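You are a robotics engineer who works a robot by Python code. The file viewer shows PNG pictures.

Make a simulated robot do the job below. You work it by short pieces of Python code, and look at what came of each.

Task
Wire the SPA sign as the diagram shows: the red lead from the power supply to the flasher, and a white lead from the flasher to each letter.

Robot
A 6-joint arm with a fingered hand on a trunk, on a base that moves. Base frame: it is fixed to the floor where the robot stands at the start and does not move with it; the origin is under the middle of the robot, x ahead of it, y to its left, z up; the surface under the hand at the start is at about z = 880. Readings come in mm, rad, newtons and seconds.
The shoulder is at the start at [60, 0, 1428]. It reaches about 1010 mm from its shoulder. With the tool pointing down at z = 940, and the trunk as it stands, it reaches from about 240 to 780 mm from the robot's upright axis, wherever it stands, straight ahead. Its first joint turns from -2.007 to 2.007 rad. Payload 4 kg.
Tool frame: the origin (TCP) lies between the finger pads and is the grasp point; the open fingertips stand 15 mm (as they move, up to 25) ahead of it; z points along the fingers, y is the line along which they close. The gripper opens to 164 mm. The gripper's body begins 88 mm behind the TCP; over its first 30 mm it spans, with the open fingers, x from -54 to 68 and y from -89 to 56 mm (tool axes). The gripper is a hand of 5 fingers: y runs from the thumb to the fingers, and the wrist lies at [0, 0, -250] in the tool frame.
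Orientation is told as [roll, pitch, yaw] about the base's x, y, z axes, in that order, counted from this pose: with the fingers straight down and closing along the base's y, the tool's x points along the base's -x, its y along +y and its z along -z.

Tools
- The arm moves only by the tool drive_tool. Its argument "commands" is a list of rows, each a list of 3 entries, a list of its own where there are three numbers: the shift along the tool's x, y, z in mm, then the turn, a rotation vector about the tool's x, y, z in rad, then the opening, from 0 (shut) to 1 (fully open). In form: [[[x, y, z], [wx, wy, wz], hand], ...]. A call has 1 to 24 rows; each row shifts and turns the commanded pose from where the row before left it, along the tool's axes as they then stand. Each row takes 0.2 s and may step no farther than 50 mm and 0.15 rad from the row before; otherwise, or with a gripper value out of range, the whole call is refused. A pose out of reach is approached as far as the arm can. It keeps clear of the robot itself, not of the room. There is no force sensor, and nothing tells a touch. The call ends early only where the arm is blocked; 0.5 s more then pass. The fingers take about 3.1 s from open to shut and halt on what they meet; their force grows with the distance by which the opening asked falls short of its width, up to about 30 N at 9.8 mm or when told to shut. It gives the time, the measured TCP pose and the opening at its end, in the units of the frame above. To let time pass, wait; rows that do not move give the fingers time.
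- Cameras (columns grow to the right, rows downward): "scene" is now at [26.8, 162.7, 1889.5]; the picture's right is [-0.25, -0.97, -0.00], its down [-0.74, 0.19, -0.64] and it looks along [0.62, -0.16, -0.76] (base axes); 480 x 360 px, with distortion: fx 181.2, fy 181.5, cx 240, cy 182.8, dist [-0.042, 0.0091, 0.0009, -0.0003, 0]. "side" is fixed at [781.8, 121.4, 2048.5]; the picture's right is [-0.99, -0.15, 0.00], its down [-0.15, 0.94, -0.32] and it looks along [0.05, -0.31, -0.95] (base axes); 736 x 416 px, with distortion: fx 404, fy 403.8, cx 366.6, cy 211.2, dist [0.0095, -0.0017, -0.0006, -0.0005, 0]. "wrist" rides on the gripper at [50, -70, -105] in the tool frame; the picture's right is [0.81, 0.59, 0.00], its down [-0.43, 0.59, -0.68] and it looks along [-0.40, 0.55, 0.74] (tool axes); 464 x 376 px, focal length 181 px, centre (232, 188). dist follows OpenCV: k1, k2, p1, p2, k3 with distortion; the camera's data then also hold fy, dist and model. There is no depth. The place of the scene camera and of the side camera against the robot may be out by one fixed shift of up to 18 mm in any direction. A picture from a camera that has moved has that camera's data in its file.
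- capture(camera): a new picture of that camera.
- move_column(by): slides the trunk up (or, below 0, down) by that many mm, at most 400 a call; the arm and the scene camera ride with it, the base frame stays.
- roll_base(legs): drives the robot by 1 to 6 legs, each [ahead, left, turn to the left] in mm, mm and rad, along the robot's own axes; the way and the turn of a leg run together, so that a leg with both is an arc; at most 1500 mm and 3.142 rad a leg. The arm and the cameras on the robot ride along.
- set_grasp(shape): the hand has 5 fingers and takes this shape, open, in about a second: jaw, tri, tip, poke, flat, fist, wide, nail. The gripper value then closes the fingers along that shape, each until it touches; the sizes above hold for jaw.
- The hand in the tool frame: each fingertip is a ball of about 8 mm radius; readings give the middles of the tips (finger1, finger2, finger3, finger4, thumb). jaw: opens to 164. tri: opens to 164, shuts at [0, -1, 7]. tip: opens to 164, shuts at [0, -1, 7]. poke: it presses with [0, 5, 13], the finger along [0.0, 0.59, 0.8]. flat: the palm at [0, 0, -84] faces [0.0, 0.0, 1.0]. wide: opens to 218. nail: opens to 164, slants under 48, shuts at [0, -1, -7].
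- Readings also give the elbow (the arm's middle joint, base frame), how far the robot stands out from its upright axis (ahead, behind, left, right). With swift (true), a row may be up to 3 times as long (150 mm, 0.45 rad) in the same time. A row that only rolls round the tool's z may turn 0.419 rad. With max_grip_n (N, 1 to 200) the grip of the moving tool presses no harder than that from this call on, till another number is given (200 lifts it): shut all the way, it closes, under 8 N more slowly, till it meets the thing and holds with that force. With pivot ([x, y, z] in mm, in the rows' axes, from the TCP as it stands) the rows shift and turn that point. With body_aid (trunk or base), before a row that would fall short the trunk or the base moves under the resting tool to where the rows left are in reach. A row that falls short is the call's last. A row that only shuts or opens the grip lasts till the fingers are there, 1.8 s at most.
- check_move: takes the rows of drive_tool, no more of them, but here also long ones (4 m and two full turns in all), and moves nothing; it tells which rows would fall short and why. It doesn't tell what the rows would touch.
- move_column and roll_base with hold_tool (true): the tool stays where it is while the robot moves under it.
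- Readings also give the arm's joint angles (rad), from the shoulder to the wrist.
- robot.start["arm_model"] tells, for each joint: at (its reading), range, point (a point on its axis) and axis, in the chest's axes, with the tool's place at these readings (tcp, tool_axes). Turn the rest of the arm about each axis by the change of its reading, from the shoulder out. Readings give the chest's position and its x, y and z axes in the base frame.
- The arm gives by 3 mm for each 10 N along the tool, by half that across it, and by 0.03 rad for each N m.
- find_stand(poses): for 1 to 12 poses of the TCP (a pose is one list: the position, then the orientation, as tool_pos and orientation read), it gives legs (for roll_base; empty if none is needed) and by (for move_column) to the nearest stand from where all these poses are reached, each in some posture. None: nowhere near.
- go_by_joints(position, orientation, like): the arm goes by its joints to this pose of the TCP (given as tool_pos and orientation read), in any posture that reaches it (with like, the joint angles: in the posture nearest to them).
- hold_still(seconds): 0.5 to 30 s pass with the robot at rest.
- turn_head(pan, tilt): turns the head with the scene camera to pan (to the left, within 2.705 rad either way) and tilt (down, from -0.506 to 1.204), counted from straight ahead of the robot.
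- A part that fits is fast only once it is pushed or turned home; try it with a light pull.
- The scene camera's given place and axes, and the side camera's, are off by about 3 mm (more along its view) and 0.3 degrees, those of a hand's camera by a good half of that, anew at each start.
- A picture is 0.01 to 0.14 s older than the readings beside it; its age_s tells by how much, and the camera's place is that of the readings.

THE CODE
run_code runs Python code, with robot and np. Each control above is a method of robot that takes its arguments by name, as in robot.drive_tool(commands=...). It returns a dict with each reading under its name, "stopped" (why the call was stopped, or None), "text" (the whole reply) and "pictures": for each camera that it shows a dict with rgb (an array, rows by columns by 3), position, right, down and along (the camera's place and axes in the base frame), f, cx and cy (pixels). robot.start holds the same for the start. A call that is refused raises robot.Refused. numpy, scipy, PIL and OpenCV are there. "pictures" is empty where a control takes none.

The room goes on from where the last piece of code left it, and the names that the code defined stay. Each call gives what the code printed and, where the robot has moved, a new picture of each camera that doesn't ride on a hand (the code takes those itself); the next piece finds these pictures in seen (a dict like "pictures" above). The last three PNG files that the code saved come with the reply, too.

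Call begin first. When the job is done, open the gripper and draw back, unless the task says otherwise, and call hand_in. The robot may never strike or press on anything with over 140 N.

Request:
begin()

```text
The code runs in /workdir/runs/start0.
clock: 0.0
tool_pos: [303.9, -375.5, 1298.7]
orientation: [0.001, 0.001, -0.001]
gripper_width: 164.0
shape: jaw
fingertips: [[85.1, -28.4, 6.5], [53.3, 73.0, 6.6], [-53.3, 72.8, 6.2], [-85.4, -27.7, 7.0], [0.5, -90.3, 7.5]]
joint angles: [0.995, 0.19, 0.0, 2.04, 0.0, 0.911, -2.566]
elbow: [118.6, -88.6, 1764.7]
trunk travel left (down, up): [-956.0, 34.0]
robot x, y, heading: [2.6, 3.9, -0.008]
stands out: [401.0, 308.0, 308.0, 475.0]
chest position: [0.2, -1.0, 1428.2]
chest axes: [[1.0, 0.0, -0.0005], [0.0, 1.0, 0.0004], [0.0005, -0.0004, 1.0]]
head pan, tilt: [-0.251, 0.871]
at 0 s; pictures: scene, side
```

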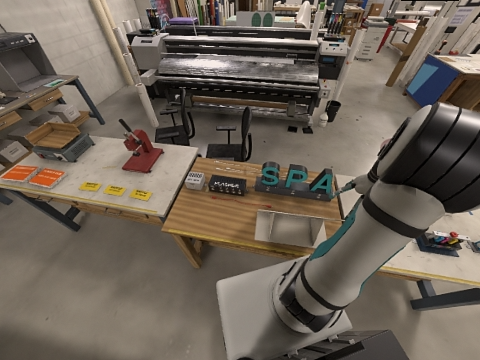

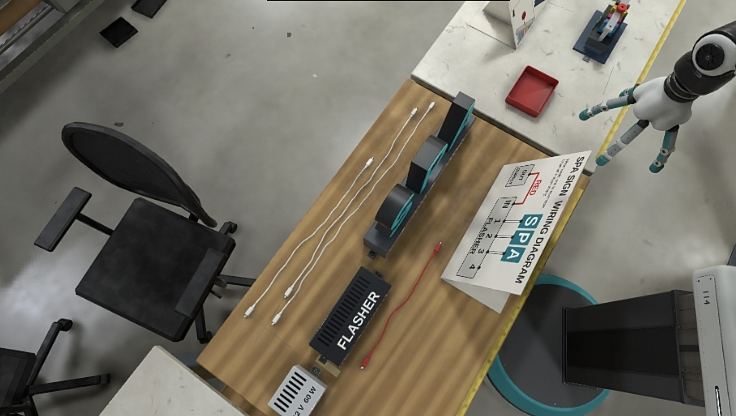

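```python
import numpy as np, cv2
from PIL import Image
print(robot.start.keys())
for k,v in robot.start.items():
    if k not in('pictures','text'): print(k,v)
P=robot.start['pictures']
for c,p in P.items():
    print(c,{k:v for k,v in p.items() if k!='rgb'})
def crop(p,box,s,name):
    im=Image.fromarray(p['rgb'] if isinstance(p,dict) else p).crop(box)
    im=im.resize((int(im.width*s),int(im.height*s)),Image.LANCZOS); im.save(name)
crop(P['side'],(420,130,620,330),5,'a.png')
crop(P['side'],(200,70,500,416),3,'b.png')
crop(P['scene'],(150,140,370,270),5,'c.png')
```

```text
dict_keys(['stopped', 'text', 'clock', 'tool_pos', 'orientation', 'gripper_width', 'shape', 'fingertips', 'joint angles', 'elbow', 'trunk travel left (down, up)', 'robot x, y, heading', 'stands out', 'chest position', 'chest axes', 'head pan, tilt', 'pictures', 'arm_model'])
stopped None
clock 0.0
tool_pos [303.9, -375.5, 1298.7]
orientation [0.001, 0.001, -0.001]
gripper_width 164.0
shape jaw
fingertips [[85.1, -28.4, 6.5], [53.3, 73.0, 6.6], [-53.3, 72.8, 6.2], [-85.4, -27.7, 7.0], [0.5, -90.3, 7.5]]
joint angles [0.995, 0.19, 0.0, 2.04, 0.0, 0.911, -2.566]
elbow [118.6, -88.6, 1764.7]
trunk travel left (down, up) [-956.0, 34.0]
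robot x, y, heading [2.6, 3.9, -0.008]
stands out [401.0, 308.0, 308.0, 475.0]
chest position [0.2, -1.0, 1428.2]
chest axes [[1.0, 0.0, -0.0005], [0.0, 1.0, 0.0004], [0.0005, -0.0004, 1.0]]
head pan, tilt [-0.251, 0.871]
arm_model {'at': [0.99501, 0.19024, 0.0, 2.04012, -0.00017, 0.91124, -2.56581], 'range': [[-1.95477, 1.95477], [-0.31416, 2.70526], [0.0, 0.0], [0.03491, 2.56563], [-2.86234, 2.86234], [-1.41372, 1.41372], [-3.00197, 3.00197]], 'point': [[59.4, 0.5, -99.6], [59.3, 0.5, 0.4], [70.2, -16.2, 104.3], [116.3, -87.4, 339.4], [185.0, -193.2, 291.0], [303.4, -375.5, 122.7], [303.4, -375.5, 52.7]], 'axis': [[0.0005, -0.0004, -1.0], [0.8388, 0.5444, 0.0002], [0.0, 0.0, 0.0], [0.8388, 0.5444, 0.0002], [0.4305, -0.6631, -0.6123], [0.8388, 0.5445, 0.0001], [0.0004, -0.0004, -1.0]], 'slides': [False, False, False, False, False, False, False], 'tcp': [303.5, -375.6, -127.3], 'tool_axes': [[-1.0, 0.0, -0.0004], [0.0, 1.0, -0.0004], [0.0004, -0.0004, -1.0]]}
scene {'position': array([  26.8,  162.7, 1889.5]), 'right': array([-2.488e-01, -9.686e-01, -2.000e-04]), 'down': array([-0.7409,  0.1904, -0.6441]), 'along': array([ 0.6239, -0.16  , -0.7649]), 'f': 181.2, 'cx': 240.0, 'cy': 182.8, 'fy': 181.5, 'dist': array([-0.042 ,  0.0091,  0.0009, -0.0003,  0.    ]), 'model': 'radial', 'age_s': 0.032}
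wrist {'position': array([ 253.9, -446.3, 1404.3]), 'right': array([-8.092e-01,  5.875e-01,  7.000e-04]), 'down': array([0.4332, 0.5959, 0.6763]), 'along': array([ 0.3968,  0.5476, -0.7367]), 'f': 180.9, 'cx': 232.0, 'cy': 188.0, 'age_s': 0.044}
side {'position': array([ 781.8,  121.4, 2048.5]), 'right': array([-0.9881, -0.1539,  0.    ]), 'down': array([-0.1461,  0.9377, -0.3152]), 'along': array([ 0.0485, -0.3114, -0.949 ]), 'f': 404.0, 'cx': 366.6, 'cy': 211.2, 'fy': 403.8, 'dist': array([ 0.0095, -0.0017, -0.0006, -0.0005,  0.    ]), 'model': 'radial', 'age_s': 0.027}
at 0 s; pictures: a.png, b.png, c.png
```

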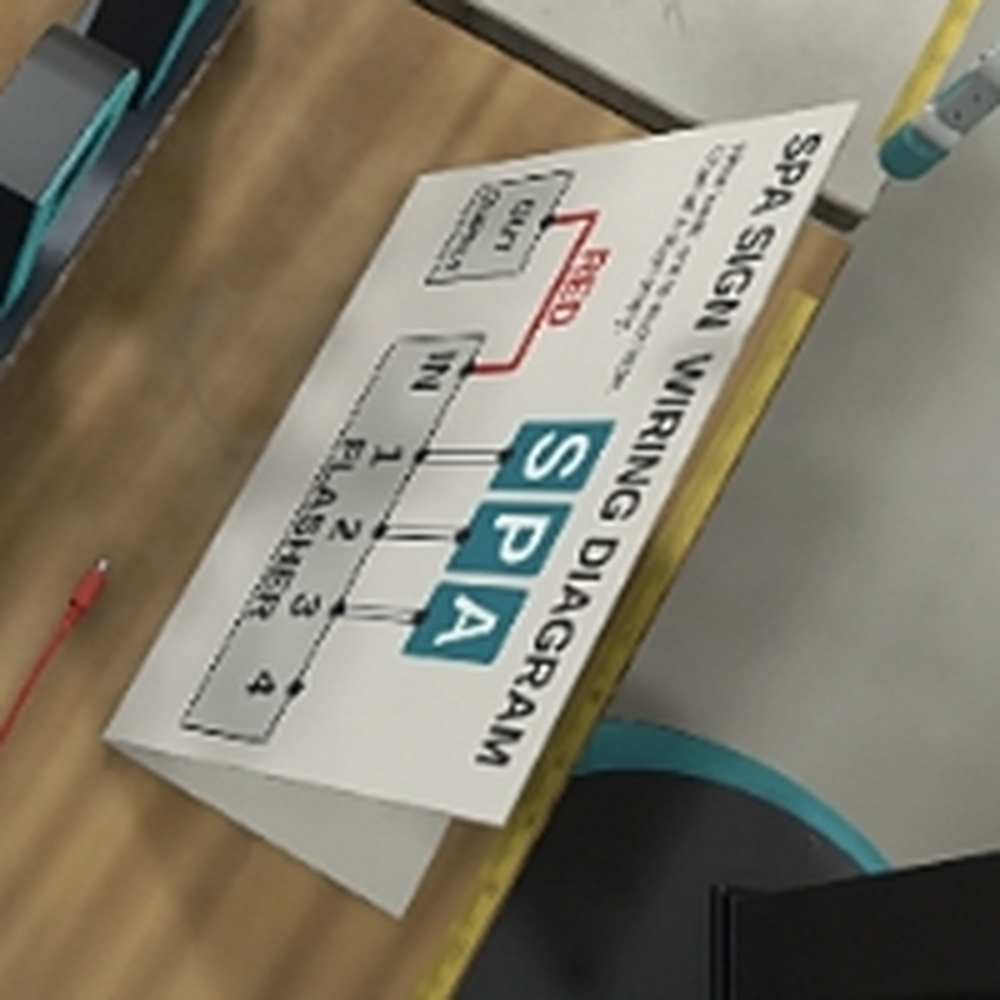

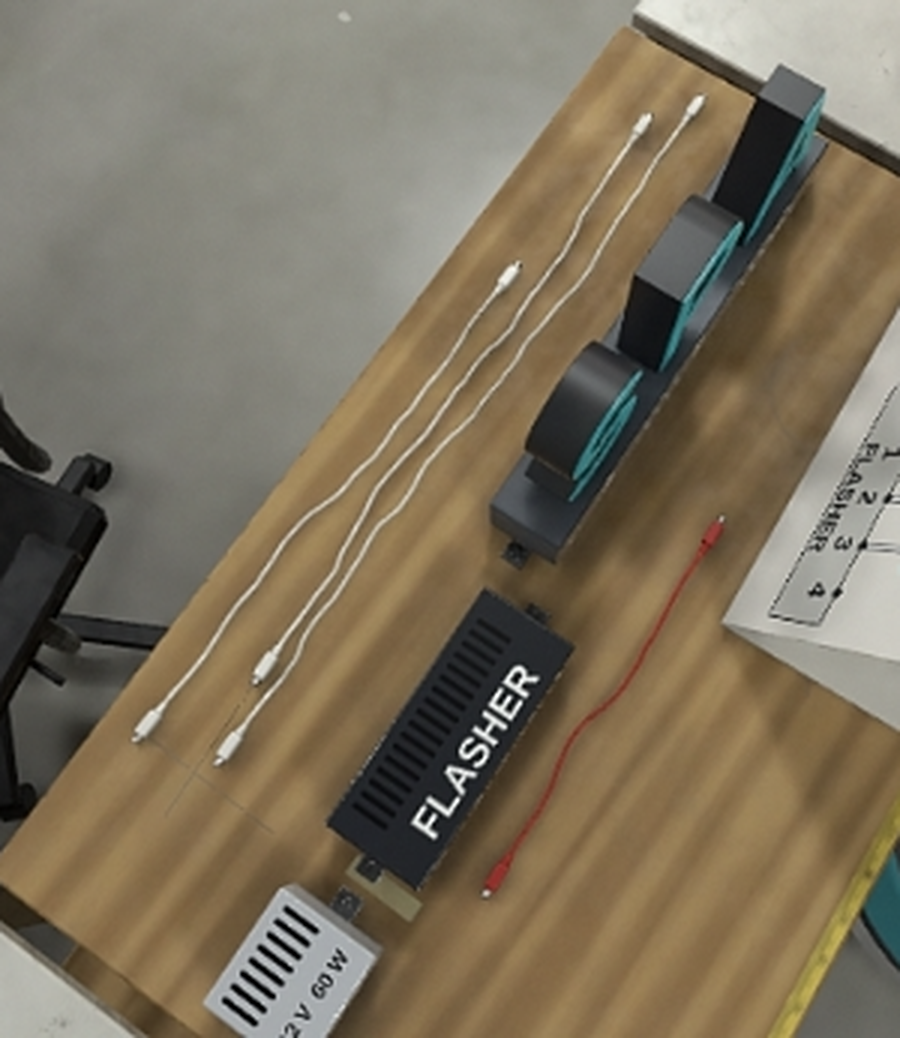

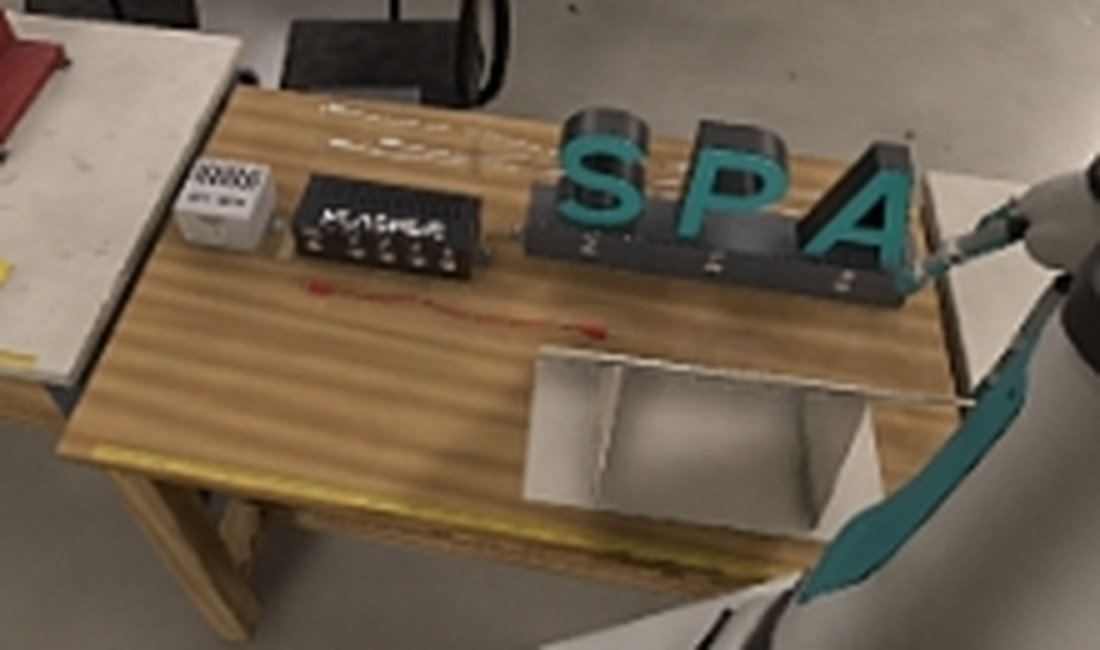

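```python
from scipy.spatial.transform import Rotation as Rot
import time
def K(p):
    return np.array([[p['f'],0,p['cx']],[0,p.get('fy',p['f']),p['cy']],[0,0,1.]]), np.array(p.get('dist',np.zeros(5)),float)
def CR(p): return np.array([p['right'],p['down'],p['along']]).T
def ray(p,uv):
    k,d=K(p); n=cv2.undistortPoints(np.array(uv,float).reshape(-1,1,2),k,d).reshape(-1,2)
    r=np.c_[n,np.ones(len(n))]@CR(p).T
    r/=np.linalg.norm(r,axis=1)[:,None]
    return r[0] if np.ndim(uv)==1 else r
def onz(p,uv,z):
    r=ray(p,uv); o=np.array(p['position'])
    return o+r*((z-o[2])/r[...,2])[...,None]
def proj(p,X):
    X=np.array(X,float); k,d=K(p)
    c=(X.reshape(-1,3)-p['position'])@CR(p)
    uv=cv2.projectPoints(c,np.zeros(3),np.zeros(3),k,d)[0].reshape(-1,2)
    return uv[0] if X.ndim==1 else uv
def tri(obs):
    A=np.zeros((3,3));b=np.zeros(3)
    for p,uv in obs:
        r=ray(p,uv);M=np.eye(3)-np.outer(r,r);A+=M;b+=M@np.array(p['position'])
    X=np.linalg.solve(A,b)
    return X,[np.round(proj(p,X)-uv,1) for p,uv in obs]
def ortho(p,z,xr,yr,s,name=None,grid=50):
    xs=np.arange(xr[1],xr[0],-1/s); ys=np.arange(yr[1],yr[0],-1/s)
    Y,X=np.meshgrid(ys,xs)
    pts=np.stack([X,Y,np.full_like(X,z)],-1).reshape(-1,3)
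    c=(pts-p['position'])@CR(p); k,d=K(p)
    n=c[:,:2]/np.maximum(c[:,2:],1e-3); r2=(n**2).sum(1); 
    rad=1+d[0]*r2+d[1]*r2**2+d[4]*r2**3
    xd=n[:,0]*rad+2*d[2]*n[:,0]*n[:,1]+d[3]*(r2+2*n[:,0]**2); yd=n[:,1]*rad+d[2]*(r2+2*n[:,1]**2)+2*d[3]*n[:,0]*n[:,1]
    u=(k[0,0]*xd+k[0,2]).reshape(X.shape).astype('f4'); v=(k[1,1]*yd+k[1,2]).reshape(X.shape).astype('f4')
    im=cv2.remap(p['rgb'],u,v,cv2.INTER_CUBIC)
    if grid:
        ov=im.copy()
        for x in range(int(np.ceil(xr[0]/grid))*grid,int(xr[1]),grid):
            r=int((xr[1]-x)*s); cv2.line(ov,(0,r),(im.shape[1],r),(0,255,255),1); cv2.putText(im,str(x),(0,r-2),0,0.4,(255,255,0),1)
        for y in range(int(np.ceil(yr[0]/grid))*grid,int(yr[1]),grid):
            r=int((yr[1]-y)*s); cv2.line(ov,(r,0),(r,im.shape[0]),(0,255,255),1); cv2.putText(im,str(y),(r+2,12),0,0.4,(255,255,0),1)
        im=cv2.addWeighted(im,0.8,ov,0.2,0)
    if name: Image.fromarray(im).save(name)
    return im
ortho(P['side'],880,(250,1300),(-600,600),1,'a.png')
ortho(P['scene'],880,(250,1300),(-600,600),1,'b.png')
crop(P['wrist'],(0,0,464,376),2,'c.png')
print(tri([(P['side'],(200+492/3,70+880/3)),(P['scene'],(150+320/5,140+288/5))]))
print(tri([(P['side'],(200+712/3,70+535/3)),(P['scene'],(150+594/5,140+331/5))]))
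```

```text
(array([781.14246017, 162.37546157, 861.20645212]), [array([ 0.5, -2.4]), array([-1. ,  0.1])])
(array([ 615.10990187, -184.41332429,  868.32714192]), [array([ 0.1, -0.5]), array([-0.2,  0.1])])
at 0 s; pictures: a.png, b.png, c.png
```

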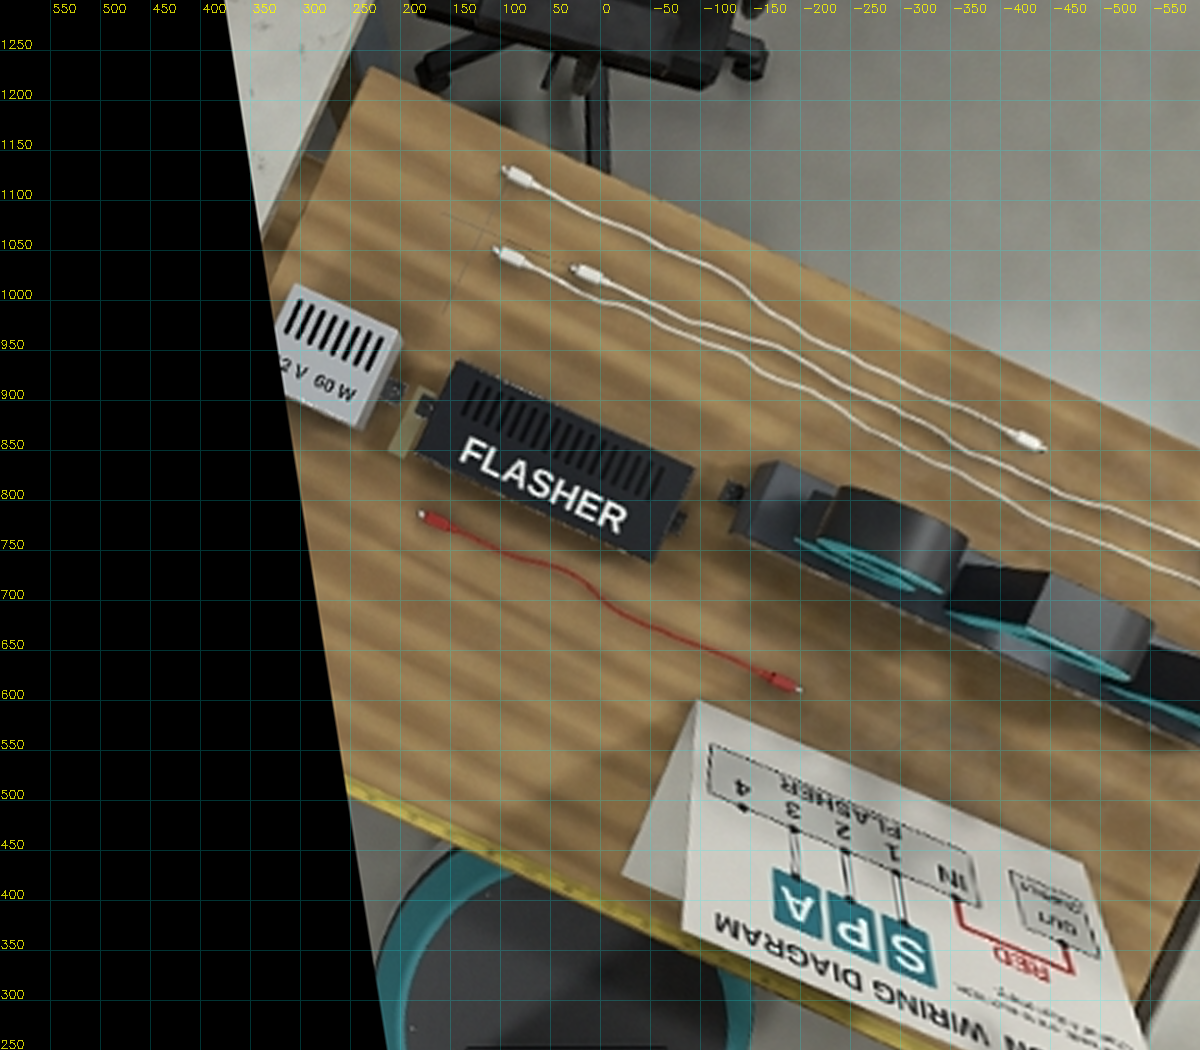

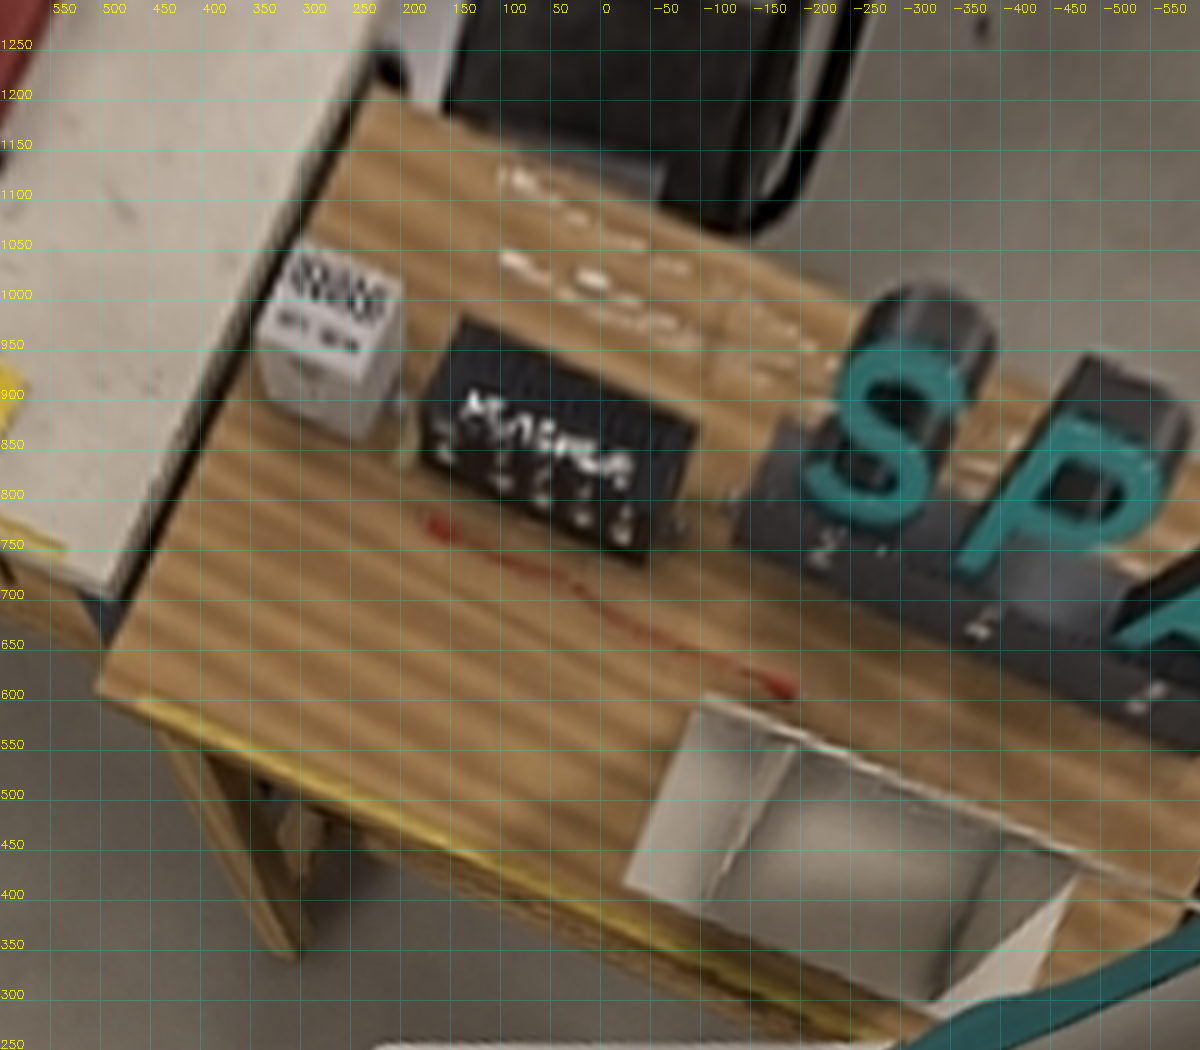

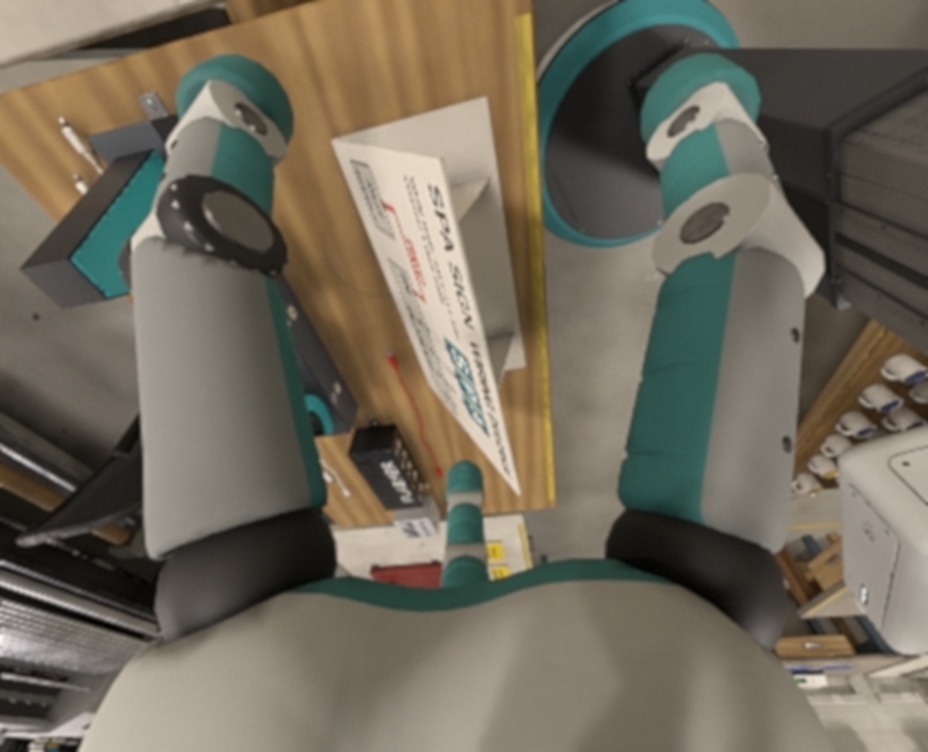

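```python
def show(r):
    for k in ('stopped','clock','tool_pos','orientation','gripper_width','shape','fingertips'):
        if k in r: print(k,r[k],end='; ')
    print()
ims=[]
for sh in ['tri','tip','nail','jaw']:
    r=robot.set_grasp(shape=sh); show(r)
    for g in (0.5,0.25,0.1,0.0):
        r=robot.drive_tool(commands=[[[0,0,0],[0,0,0],g]]*2); print(sh,g,r['gripper_width'],r['fingertips'], list(r['pictures'].keys()))
        if g==0.1:
            c=robot.capture(camera='wrist'); ims.append(c['pictures']['wrist']['rgb'])
Image.fromarray(np.vstack([np.hstack(ims[:2]),np.hstack(ims[2:])])).save('a.png')
print(r['text'])
```

```text
stopped None; clock 0.9; tool_pos [303.6, -375.8, 1299.1]; orientation [0.001, 0.003, -0.001]; gripper_width 164.0; shape tri; fingertips [[112.2, -35.8, -10.0], [53.3, 73.0, 6.6], [-53.3, 72.8, 6.2], [-112.0, -35.6, -10.1], [0.5, -90.3, 7.5]]; 
tri 0.5 81.9 [[113.0, -37.2, -11.1], [28.6, 39.6, 5.8], [-28.6, 38.9, 5.5], [-112.9, -36.5, -10.5], [-0.3, -48.9, 7.2]] []
tri 0.25 41.8 [[112.1, -37.0, -10.1], [16.5, 23.0, 6.0], [-17.5, 22.6, 5.7], [-112.1, -36.9, -9.6], [0.2, -28.1, 6.2]] []
tri 0.1 16.9 [[111.3, -35.6, -9.6], [8.6, 11.4, 5.9], [-9.3, 10.8, 5.9], [-110.7, -35.4, -10.4], [0.2, -13.4, 4.7]] []
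tri 0.0 0.0 [[103.6, -34.5, -3.9], [5.8, 5.0, 8.6], [-6.0, 5.0, 8.8], [-103.5, -34.0, -4.0], [0.5, -1.1, 4.0]] []
stopped None; clock 9.4; tool_pos [304.4, -375.8, 1300.5]; orientation [0.001, 0.003, -0.001]; gripper_width 155.0; shape tip; fingertips [[112.0, -36.1, -10.7], [50.2, 70.2, 8.7], [-49.8, 69.6, 9.0], [-112.2, -35.5, -9.7], [-0.6, -84.0, 9.3]]; 
tip 0.5 81.9 [[112.7, -37.0, -11.1], [29.5, 39.5, 7.1], [-29.0, 38.5, 7.1], [-112.9, -36.7, -11.8], [-0.5, -49.4, 6.4]] []
tip 0.25 41.1 [[111.0, -36.4, -9.2], [15.4, 23.1, 6.4], [-15.8, 23.2, 5.7], [-111.0, -36.1, -9.5], [-0.5, -28.1, 6.6]] []
tip 0.1 18.2 [[111.0, -36.4, -9.2], [9.4, 13.1, 5.6], [-10.1, 12.9, 6.8], [-111.0, -36.1, -9.5], [-1.2, -16.0, 6.1]] []
tip 0.0 0.0 [[102.3, -33.4, -2.7], [6.1, 6.2, 7.6], [-6.2, 6.2, 7.8], [-101.6, -33.8, -1.7], [0.1, -1.4, 4.2]] []
stopped None; clock 17.3; tool_pos [304.4, -375.8, 1300.5]; orientation [0.001, 0.003, -0.001]; gripper_width 154.5; shape nail; fingertips [[109.7, -35.3, -6.4], [47.6, 65.9, 9.7], [-48.4, 66.1, 10.3], [-109.8, -35.5, -7.2], [0.2, -83.8, 8.8]]; 
nail 0.5 80.9 [[110.4, -36.2, -8.6], [27.9, 40.1, 7.5], [-28.0, 38.9, 6.8], [-110.2, -36.0, -7.7], [0.6, -48.8, 6.4]] []
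nail 0.25 39.2 [[111.8, -35.9, -10.0], [16.0, 21.6, -7.0], [-16.2, 22.0, -7.1], [-112.4, -36.1, -9.5], [-0.2, -28.0, -6.8]] []
nail 0.1 15.8 [[111.8, -37.4, -9.9], [9.1, 13.4, -8.1], [-9.5, 12.6, -7.9], [-112.4, -36.1, -9.5], [0.3, -16.1, -8.3]] []
nail 0.0 0.1 [[104.7, -34.3, -4.1], [4.8, 4.5, -6.8], [-5.6, 2.7, -7.7], [-103.8, -33.6, -3.4], [-0.2, -4.8, -8.4]] []
stopped None; clock 25.6; tool_pos [304.4, -375.8, 1300.5]; orientation [0.001, 0.003, -0.001]; gripper_width 160.2; shape jaw; fingertips [[86.7, -27.9, 7.0], [48.5, 67.0, 9.0], [-49.4, 68.8, 8.3], [-85.8, -28.0, 7.0], [-0.5, -85.7, 7.0]]; 
jaw 0.5 80.6 [[45.6, -15.4, 7.1], [28.2, 39.4, 6.7], [-27.9, 38.3, 7.6], [-46.2, -14.6, 6.7], [-0.7, -48.4, 6.9]] []
jaw 0.25 38.8 [[26.2, -8.1, 6.7], [16.7, 22.2, 5.9], [-15.2, 21.8, 5.8], [-25.7, -7.6, 5.7], [-0.4, -27.5, 7.4]] []
jaw 0.1 16.9 [[15.1, -5.2, 6.2], [8.8, 11.2, 5.4], [-8.6, 12.9, 5.9], [-14.8, -4.9, 5.9], [0.1, -16.3, 6.2]] []
jaw 0.0 0.0 [[7.5, -2.9, 10.9], [5.0, 6.9, 10.5], [-2.2, 8.1, 11.2], [-4.3, 0.7, 9.4], [0.5, -7.6, 6.3]] []
clock: 32.2
tool_pos: [304.4, -375.8, 1300.5]
orientation: [0.001, 0.003, -0.001]
gripper_width: 0.0
shape: jaw
fingertips: [[7.5, -2.9, 10.9], [5.0, 6.9, 10.5], [-2.2, 8.1, 11.2], [-4.3, 0.7, 9.4], [0.5, -7.6, 6.3]]
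joint angles: [0.995, 0.188, 0.0, 2.04, 0.0, 0.913, -2.566]
elbow: [117.9, -87.6, 1763.3]
joints allow a turn about the tool's z of: [5.585, -0.349]
trunk travel left (down, up): [-956.0, 34.0]
robot x, y, heading: [2.6, 3.9, -0.008]
stands out: [363.0, 308.0, 308.0, 472.0]
chest position: [0.2, -1.0, 1428.2]
chest axes: [[1.0, 0.0, -0.0005], [0.0, 1.0, 0.0004], [0.0005, -0.0004, 1.0]]
head pan, tilt: [-0.251, 0.871]
at 32 s; pictures: scene, side, a.png
```

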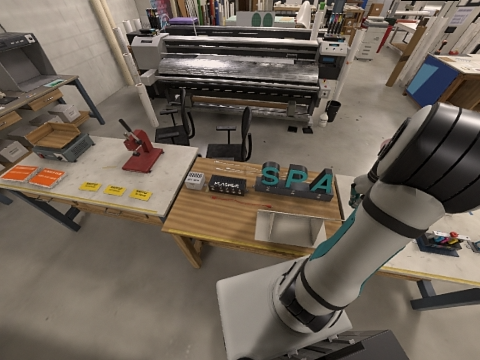

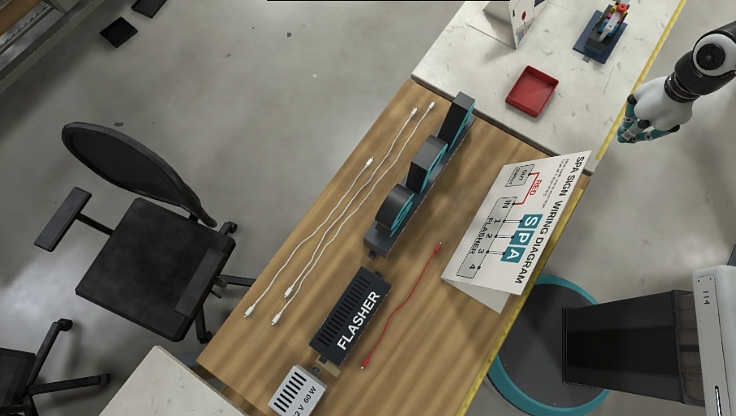

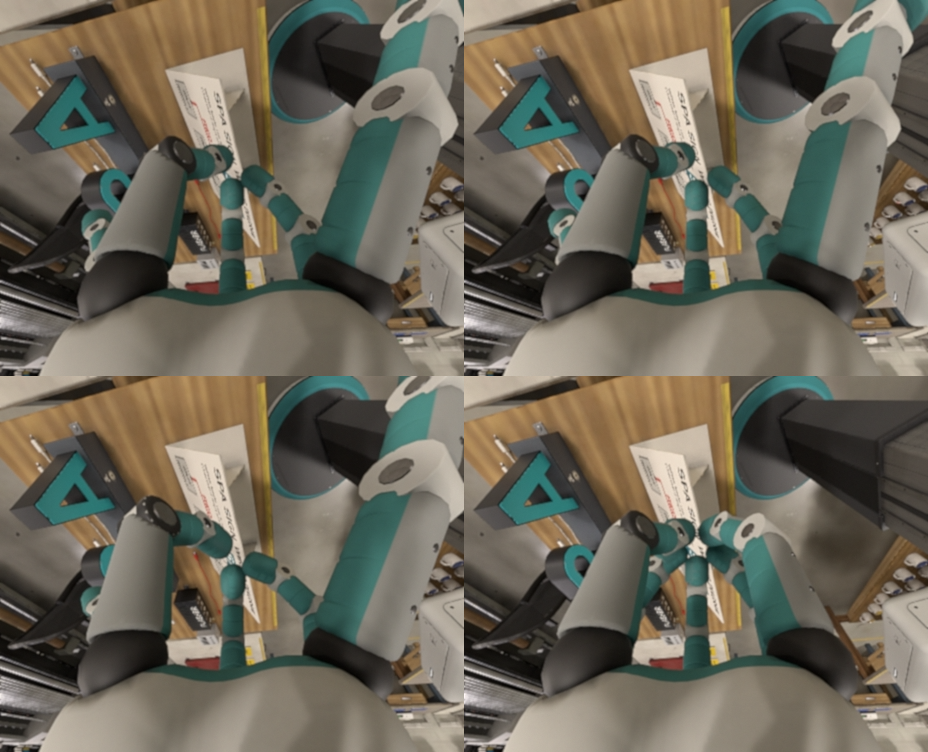

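```python
R0=np.diag([-1.,1,-1])
TH=np.radians(-23.8)
RT=Rot.from_euler('z',TH).as_matrix()   # table frame -> base
def W(p): return np.array(p,float)@RT.T
def T(p): return np.array(p,float)@RT
def ori2R(o): return Rot.from_euler('xyz',o).as_matrix()@R0
def R2ori(R): return Rot.from_matrix(R@R0).as_euler('xyz')
S={'r':r,'g':0.0}
def upd(r):
    S['r']=r
    if r.get('stopped'): print('STOPPED:',r['stopped'])
    return r
def pose():
    r=S['r']; return np.array(r['tool_pos']),ori2R(r['orientation'])
S['cp'],S['cR']=pose()
def rows_to(p0,Ra,p1,Rb,g,step=40,astep=0.12):
    rv=Rot.from_matrix(Ra.T@Rb).as_rotvec()
    n=int(max(1,np.ceil(np.linalg.norm(p1-p0)/step),np.ceil(np.linalg.norm(rv)/astep)))
    rows=[];R=Ra.copy()
    for i in range(n):
        rows.append([(R.T@((p1-p0)/n)).tolist(),(rv/n).tolist(),float(g)])
        R=R@Rot.from_rotvec(rv/n).as_matrix()
    return rows
def run(rows,**kw):
    for i in range(0,len(rows),24):
        r=upd(robot.drive_tool(commands=rows[i:i+24],**kw))
        if r.get('stopped'): break
    return r
def go(pt=None,Rt=None,g=None,step=40,astep=0.12,check=True,**kw):
    "pt,Rt in table frame; from measured pose"
    p0,Ra=pose()
    p1=p0 if pt is None else W(pt); Rb=Ra if Rt is None else RT@Rt
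    if g is None: g=S['g']
    S['g']=g
    rows=rows_to(p0,Ra,p1,Rb,g,step,astep)
    r=run(rows,**kw)
    return r
def st():
    p,R=pose(); r=S['r']
    print('t',r['clock'],'TCP(table)',np.round(T(p),1),'rpy(table,deg)',np.round(np.degrees(R2ori(RT.T@R)),1),'w',r['gripper_width'],'q',r['joint angles'])
def Rt(yaw,pitch=0,roll=0):
    "table-frame: yaw first, then lean about table axes"
    return Rot.from_euler('y',pitch,degrees=True).as_matrix()@Rot.from_euler('x',roll,degrees=True).as_matrix()@Rot.from_euler('z',yaw,degrees=True).as_matrix()@R0
def cap(c='wrist'):
    r=robot.capture(camera=c); return r['pictures'][c]
def orthoT(p,z,ar,lr,s,name=None,grid=50):
    q=dict(p); 
    for k in('position','right','down','along'): q[k]=T(p[k])
    return ortho(q,z,ar,lr,s,name,grid)
def toT(p):
    q=dict(p)
    for k in('position','right','down','along'): q[k]=T(p[k])
    return q
st()
orthoT(P['side'],880,(300,1100),(-450,750),1,'a.png')
p0,Ra=pose()
rows=rows_to(p0,Ra,W([500,400,1300]),RT@Rt(-54),1.0)
print(robot.check_move(commands=rows)['text'])
```

```text
t 32.2 TCP(table) [ 430.2 -221.  1300.5] rpy(table,deg) [ 0.1  0.2 23.7] w 0.0 q [0.995, 0.188, 0.0, 2.04, 0.0, 0.913, -2.566]
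every row is in reach
fingertips at the last pose, as now bent (base frame): [[614.0, 171.0, 1289.0], [624.0, 172.0, 1290.0], [627.0, 163.0, 1289.0], [619.0, 160.0, 1291.0], [610.0, 163.0, 1293.0]]
at 32 s; pictures: scene, side, a.png
```

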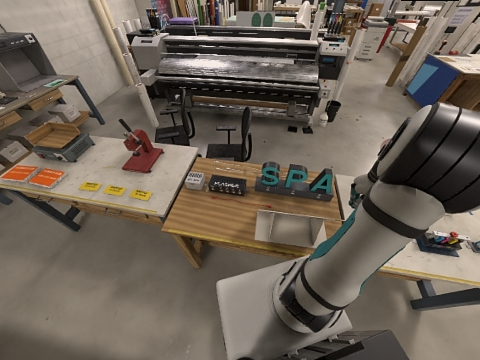

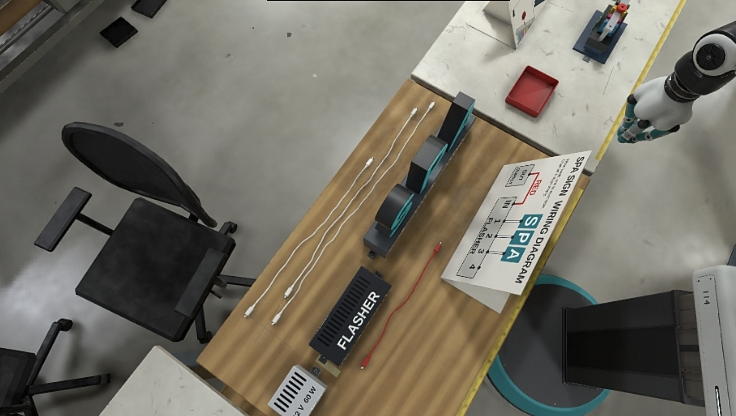

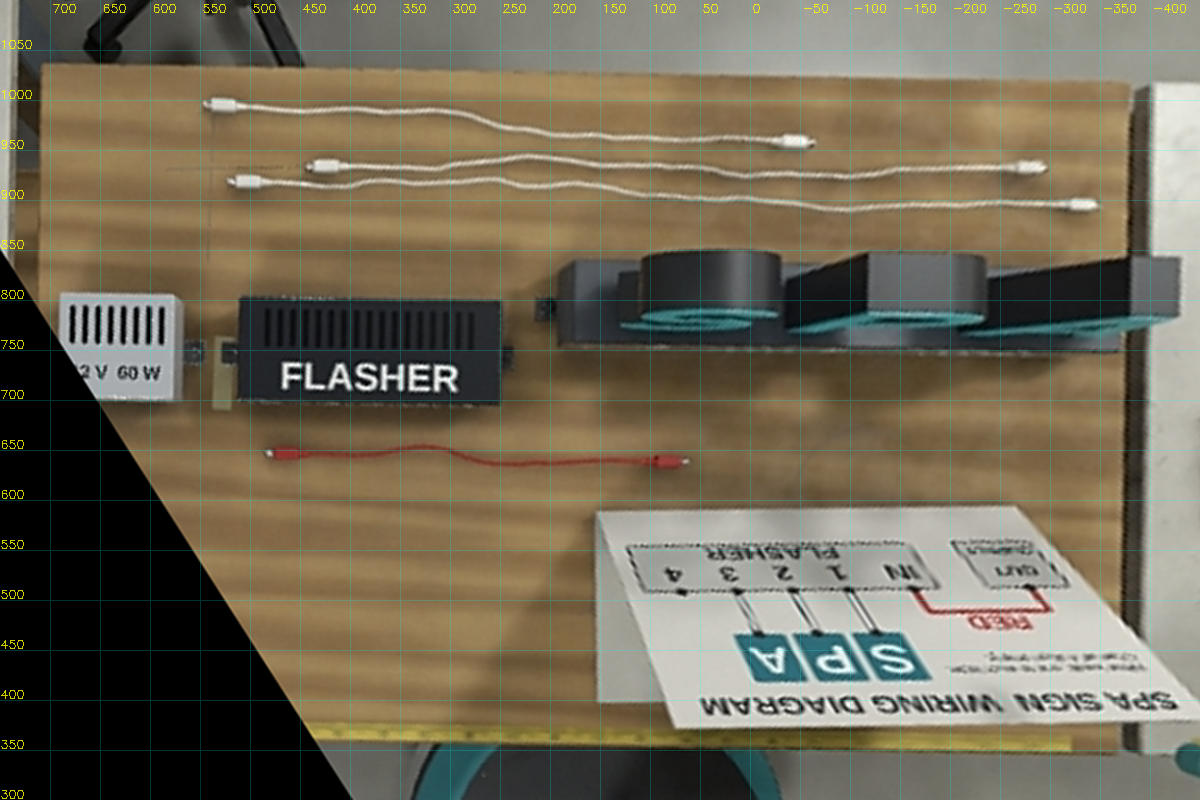

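```python
go([520,420,1300],Rt(-54),1.0); st()
go([560,420,1050],Rt(-54),1.0); st()
w1=cap(); crop(w1,(0,0,464,376),2.5,'a.png')
```

```text
t 36.3 TCP(table) [ 516.7  420.4 1298.3] rpy(table,deg) [  0.1  -0.2 -54. ] w 163.1 q [-0.293, 0.59, 0.0, 1.454, -0.003, 1.096, 0.082]
t 38.8 TCP(table) [ 561.7  420.5 1050.4] rpy(table,deg) [  0.2  -0.2 -54. ] w 163.1 q [-0.248, 1.07, 0.0, 1.293, -0.003, 0.771, 0.037]
at 39 s; pictures: scene, side, a.png
```

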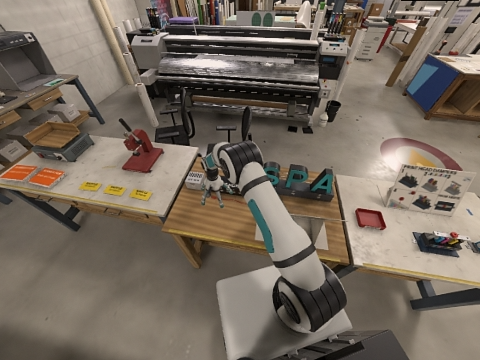

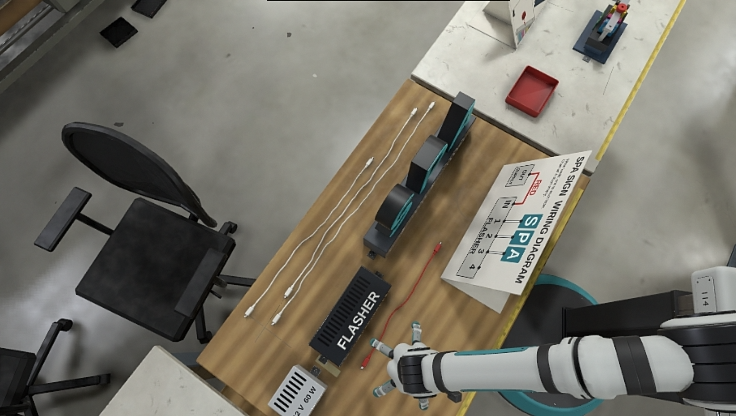

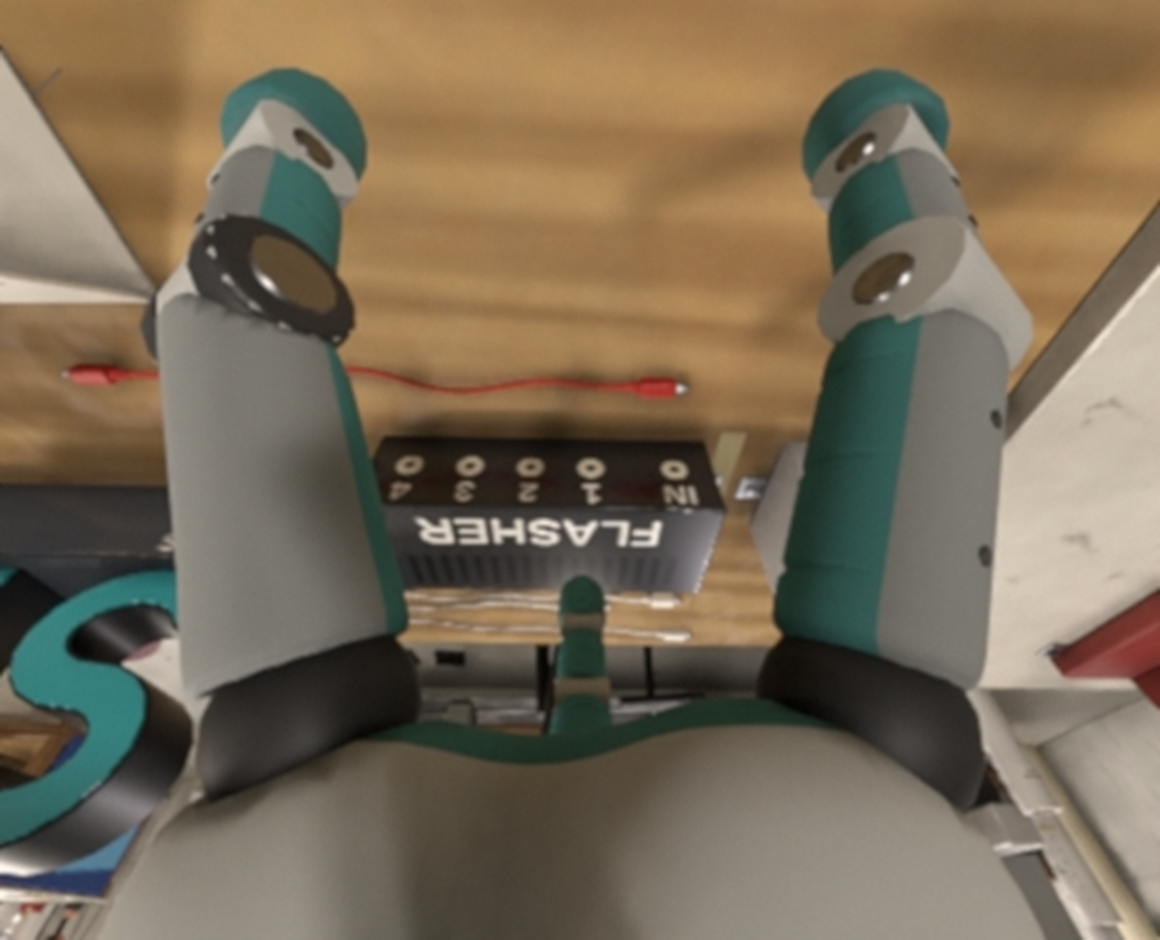

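```python
def up(p,s=2.5,box=None,name='a.png'):
    box=box or (0,0,464,376)
    im=Image.fromarray(p['rgb']).crop(box); im=im.resize((int(im.width*s),int(im.height*s)),Image.BICUBIC)
    im=np.array(im)
    stp=20 if s<5 else 10
    for u in range(int(np.ceil(box[0]/stp))*stp,box[2],stp):
        x=int((u+0.5-box[0])*s); cv2.line(im,(x,0),(x,6),(255,255,0),1); cv2.putText(im,str(u),(x-12,18),0,0.38,(255,255,0),1)
    for v in range(int(np.ceil(box[1]/stp))*stp,box[3],stp):
        y=int((v+0.5-box[1])*s); cv2.line(im,(0,y),(6,y),(255,255,0),1); cv2.putText(im,str(v),(8,y+4),0,0.38,(255,255,0),1)
    if name: Image.fromarray(im).save(name)
    return im
go([590,460,940],Rt(-54),1.0); st()
w2=cap(); up(w2,5,(130,100,330,290),'a.png')
go([590,360,940],Rt(-54),1.0); st()
w3=cap(); up(w3,5,(130,100,330,290),'b.png')
go([590,600,940],Rt(-54),1.0); st()
w4=cap(); up(w4,5,(130,100,330,290),'c.png')
```

```text
t 40.1 TCP(table) [590.1 459.9 939.7] rpy(table,deg) [ -0.3  -0.1 -54. ] w 163.1 q [-0.267, 1.475, 0.0, 0.796, 0.002, 0.876, 0.052]
t 41.1 TCP(table) [591.4 360.2 938.9] rpy(table,deg) [ -0.1   0.5 -54. ] w 163.1 q [-0.14, 1.3, 0.0, 1.178, 0.014, 0.661, -0.086]
t 42.9 TCP(table) [589.5 517.  939.1] rpy(table,deg) [ -0.1  -0.1 -53.9] w 163.1 q [-0.328, 1.798, 0.0, 0.162, 0.0, 1.178, 0.113]
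at 43 s; pictures: scene, side, a.png, b.png, c.png
```

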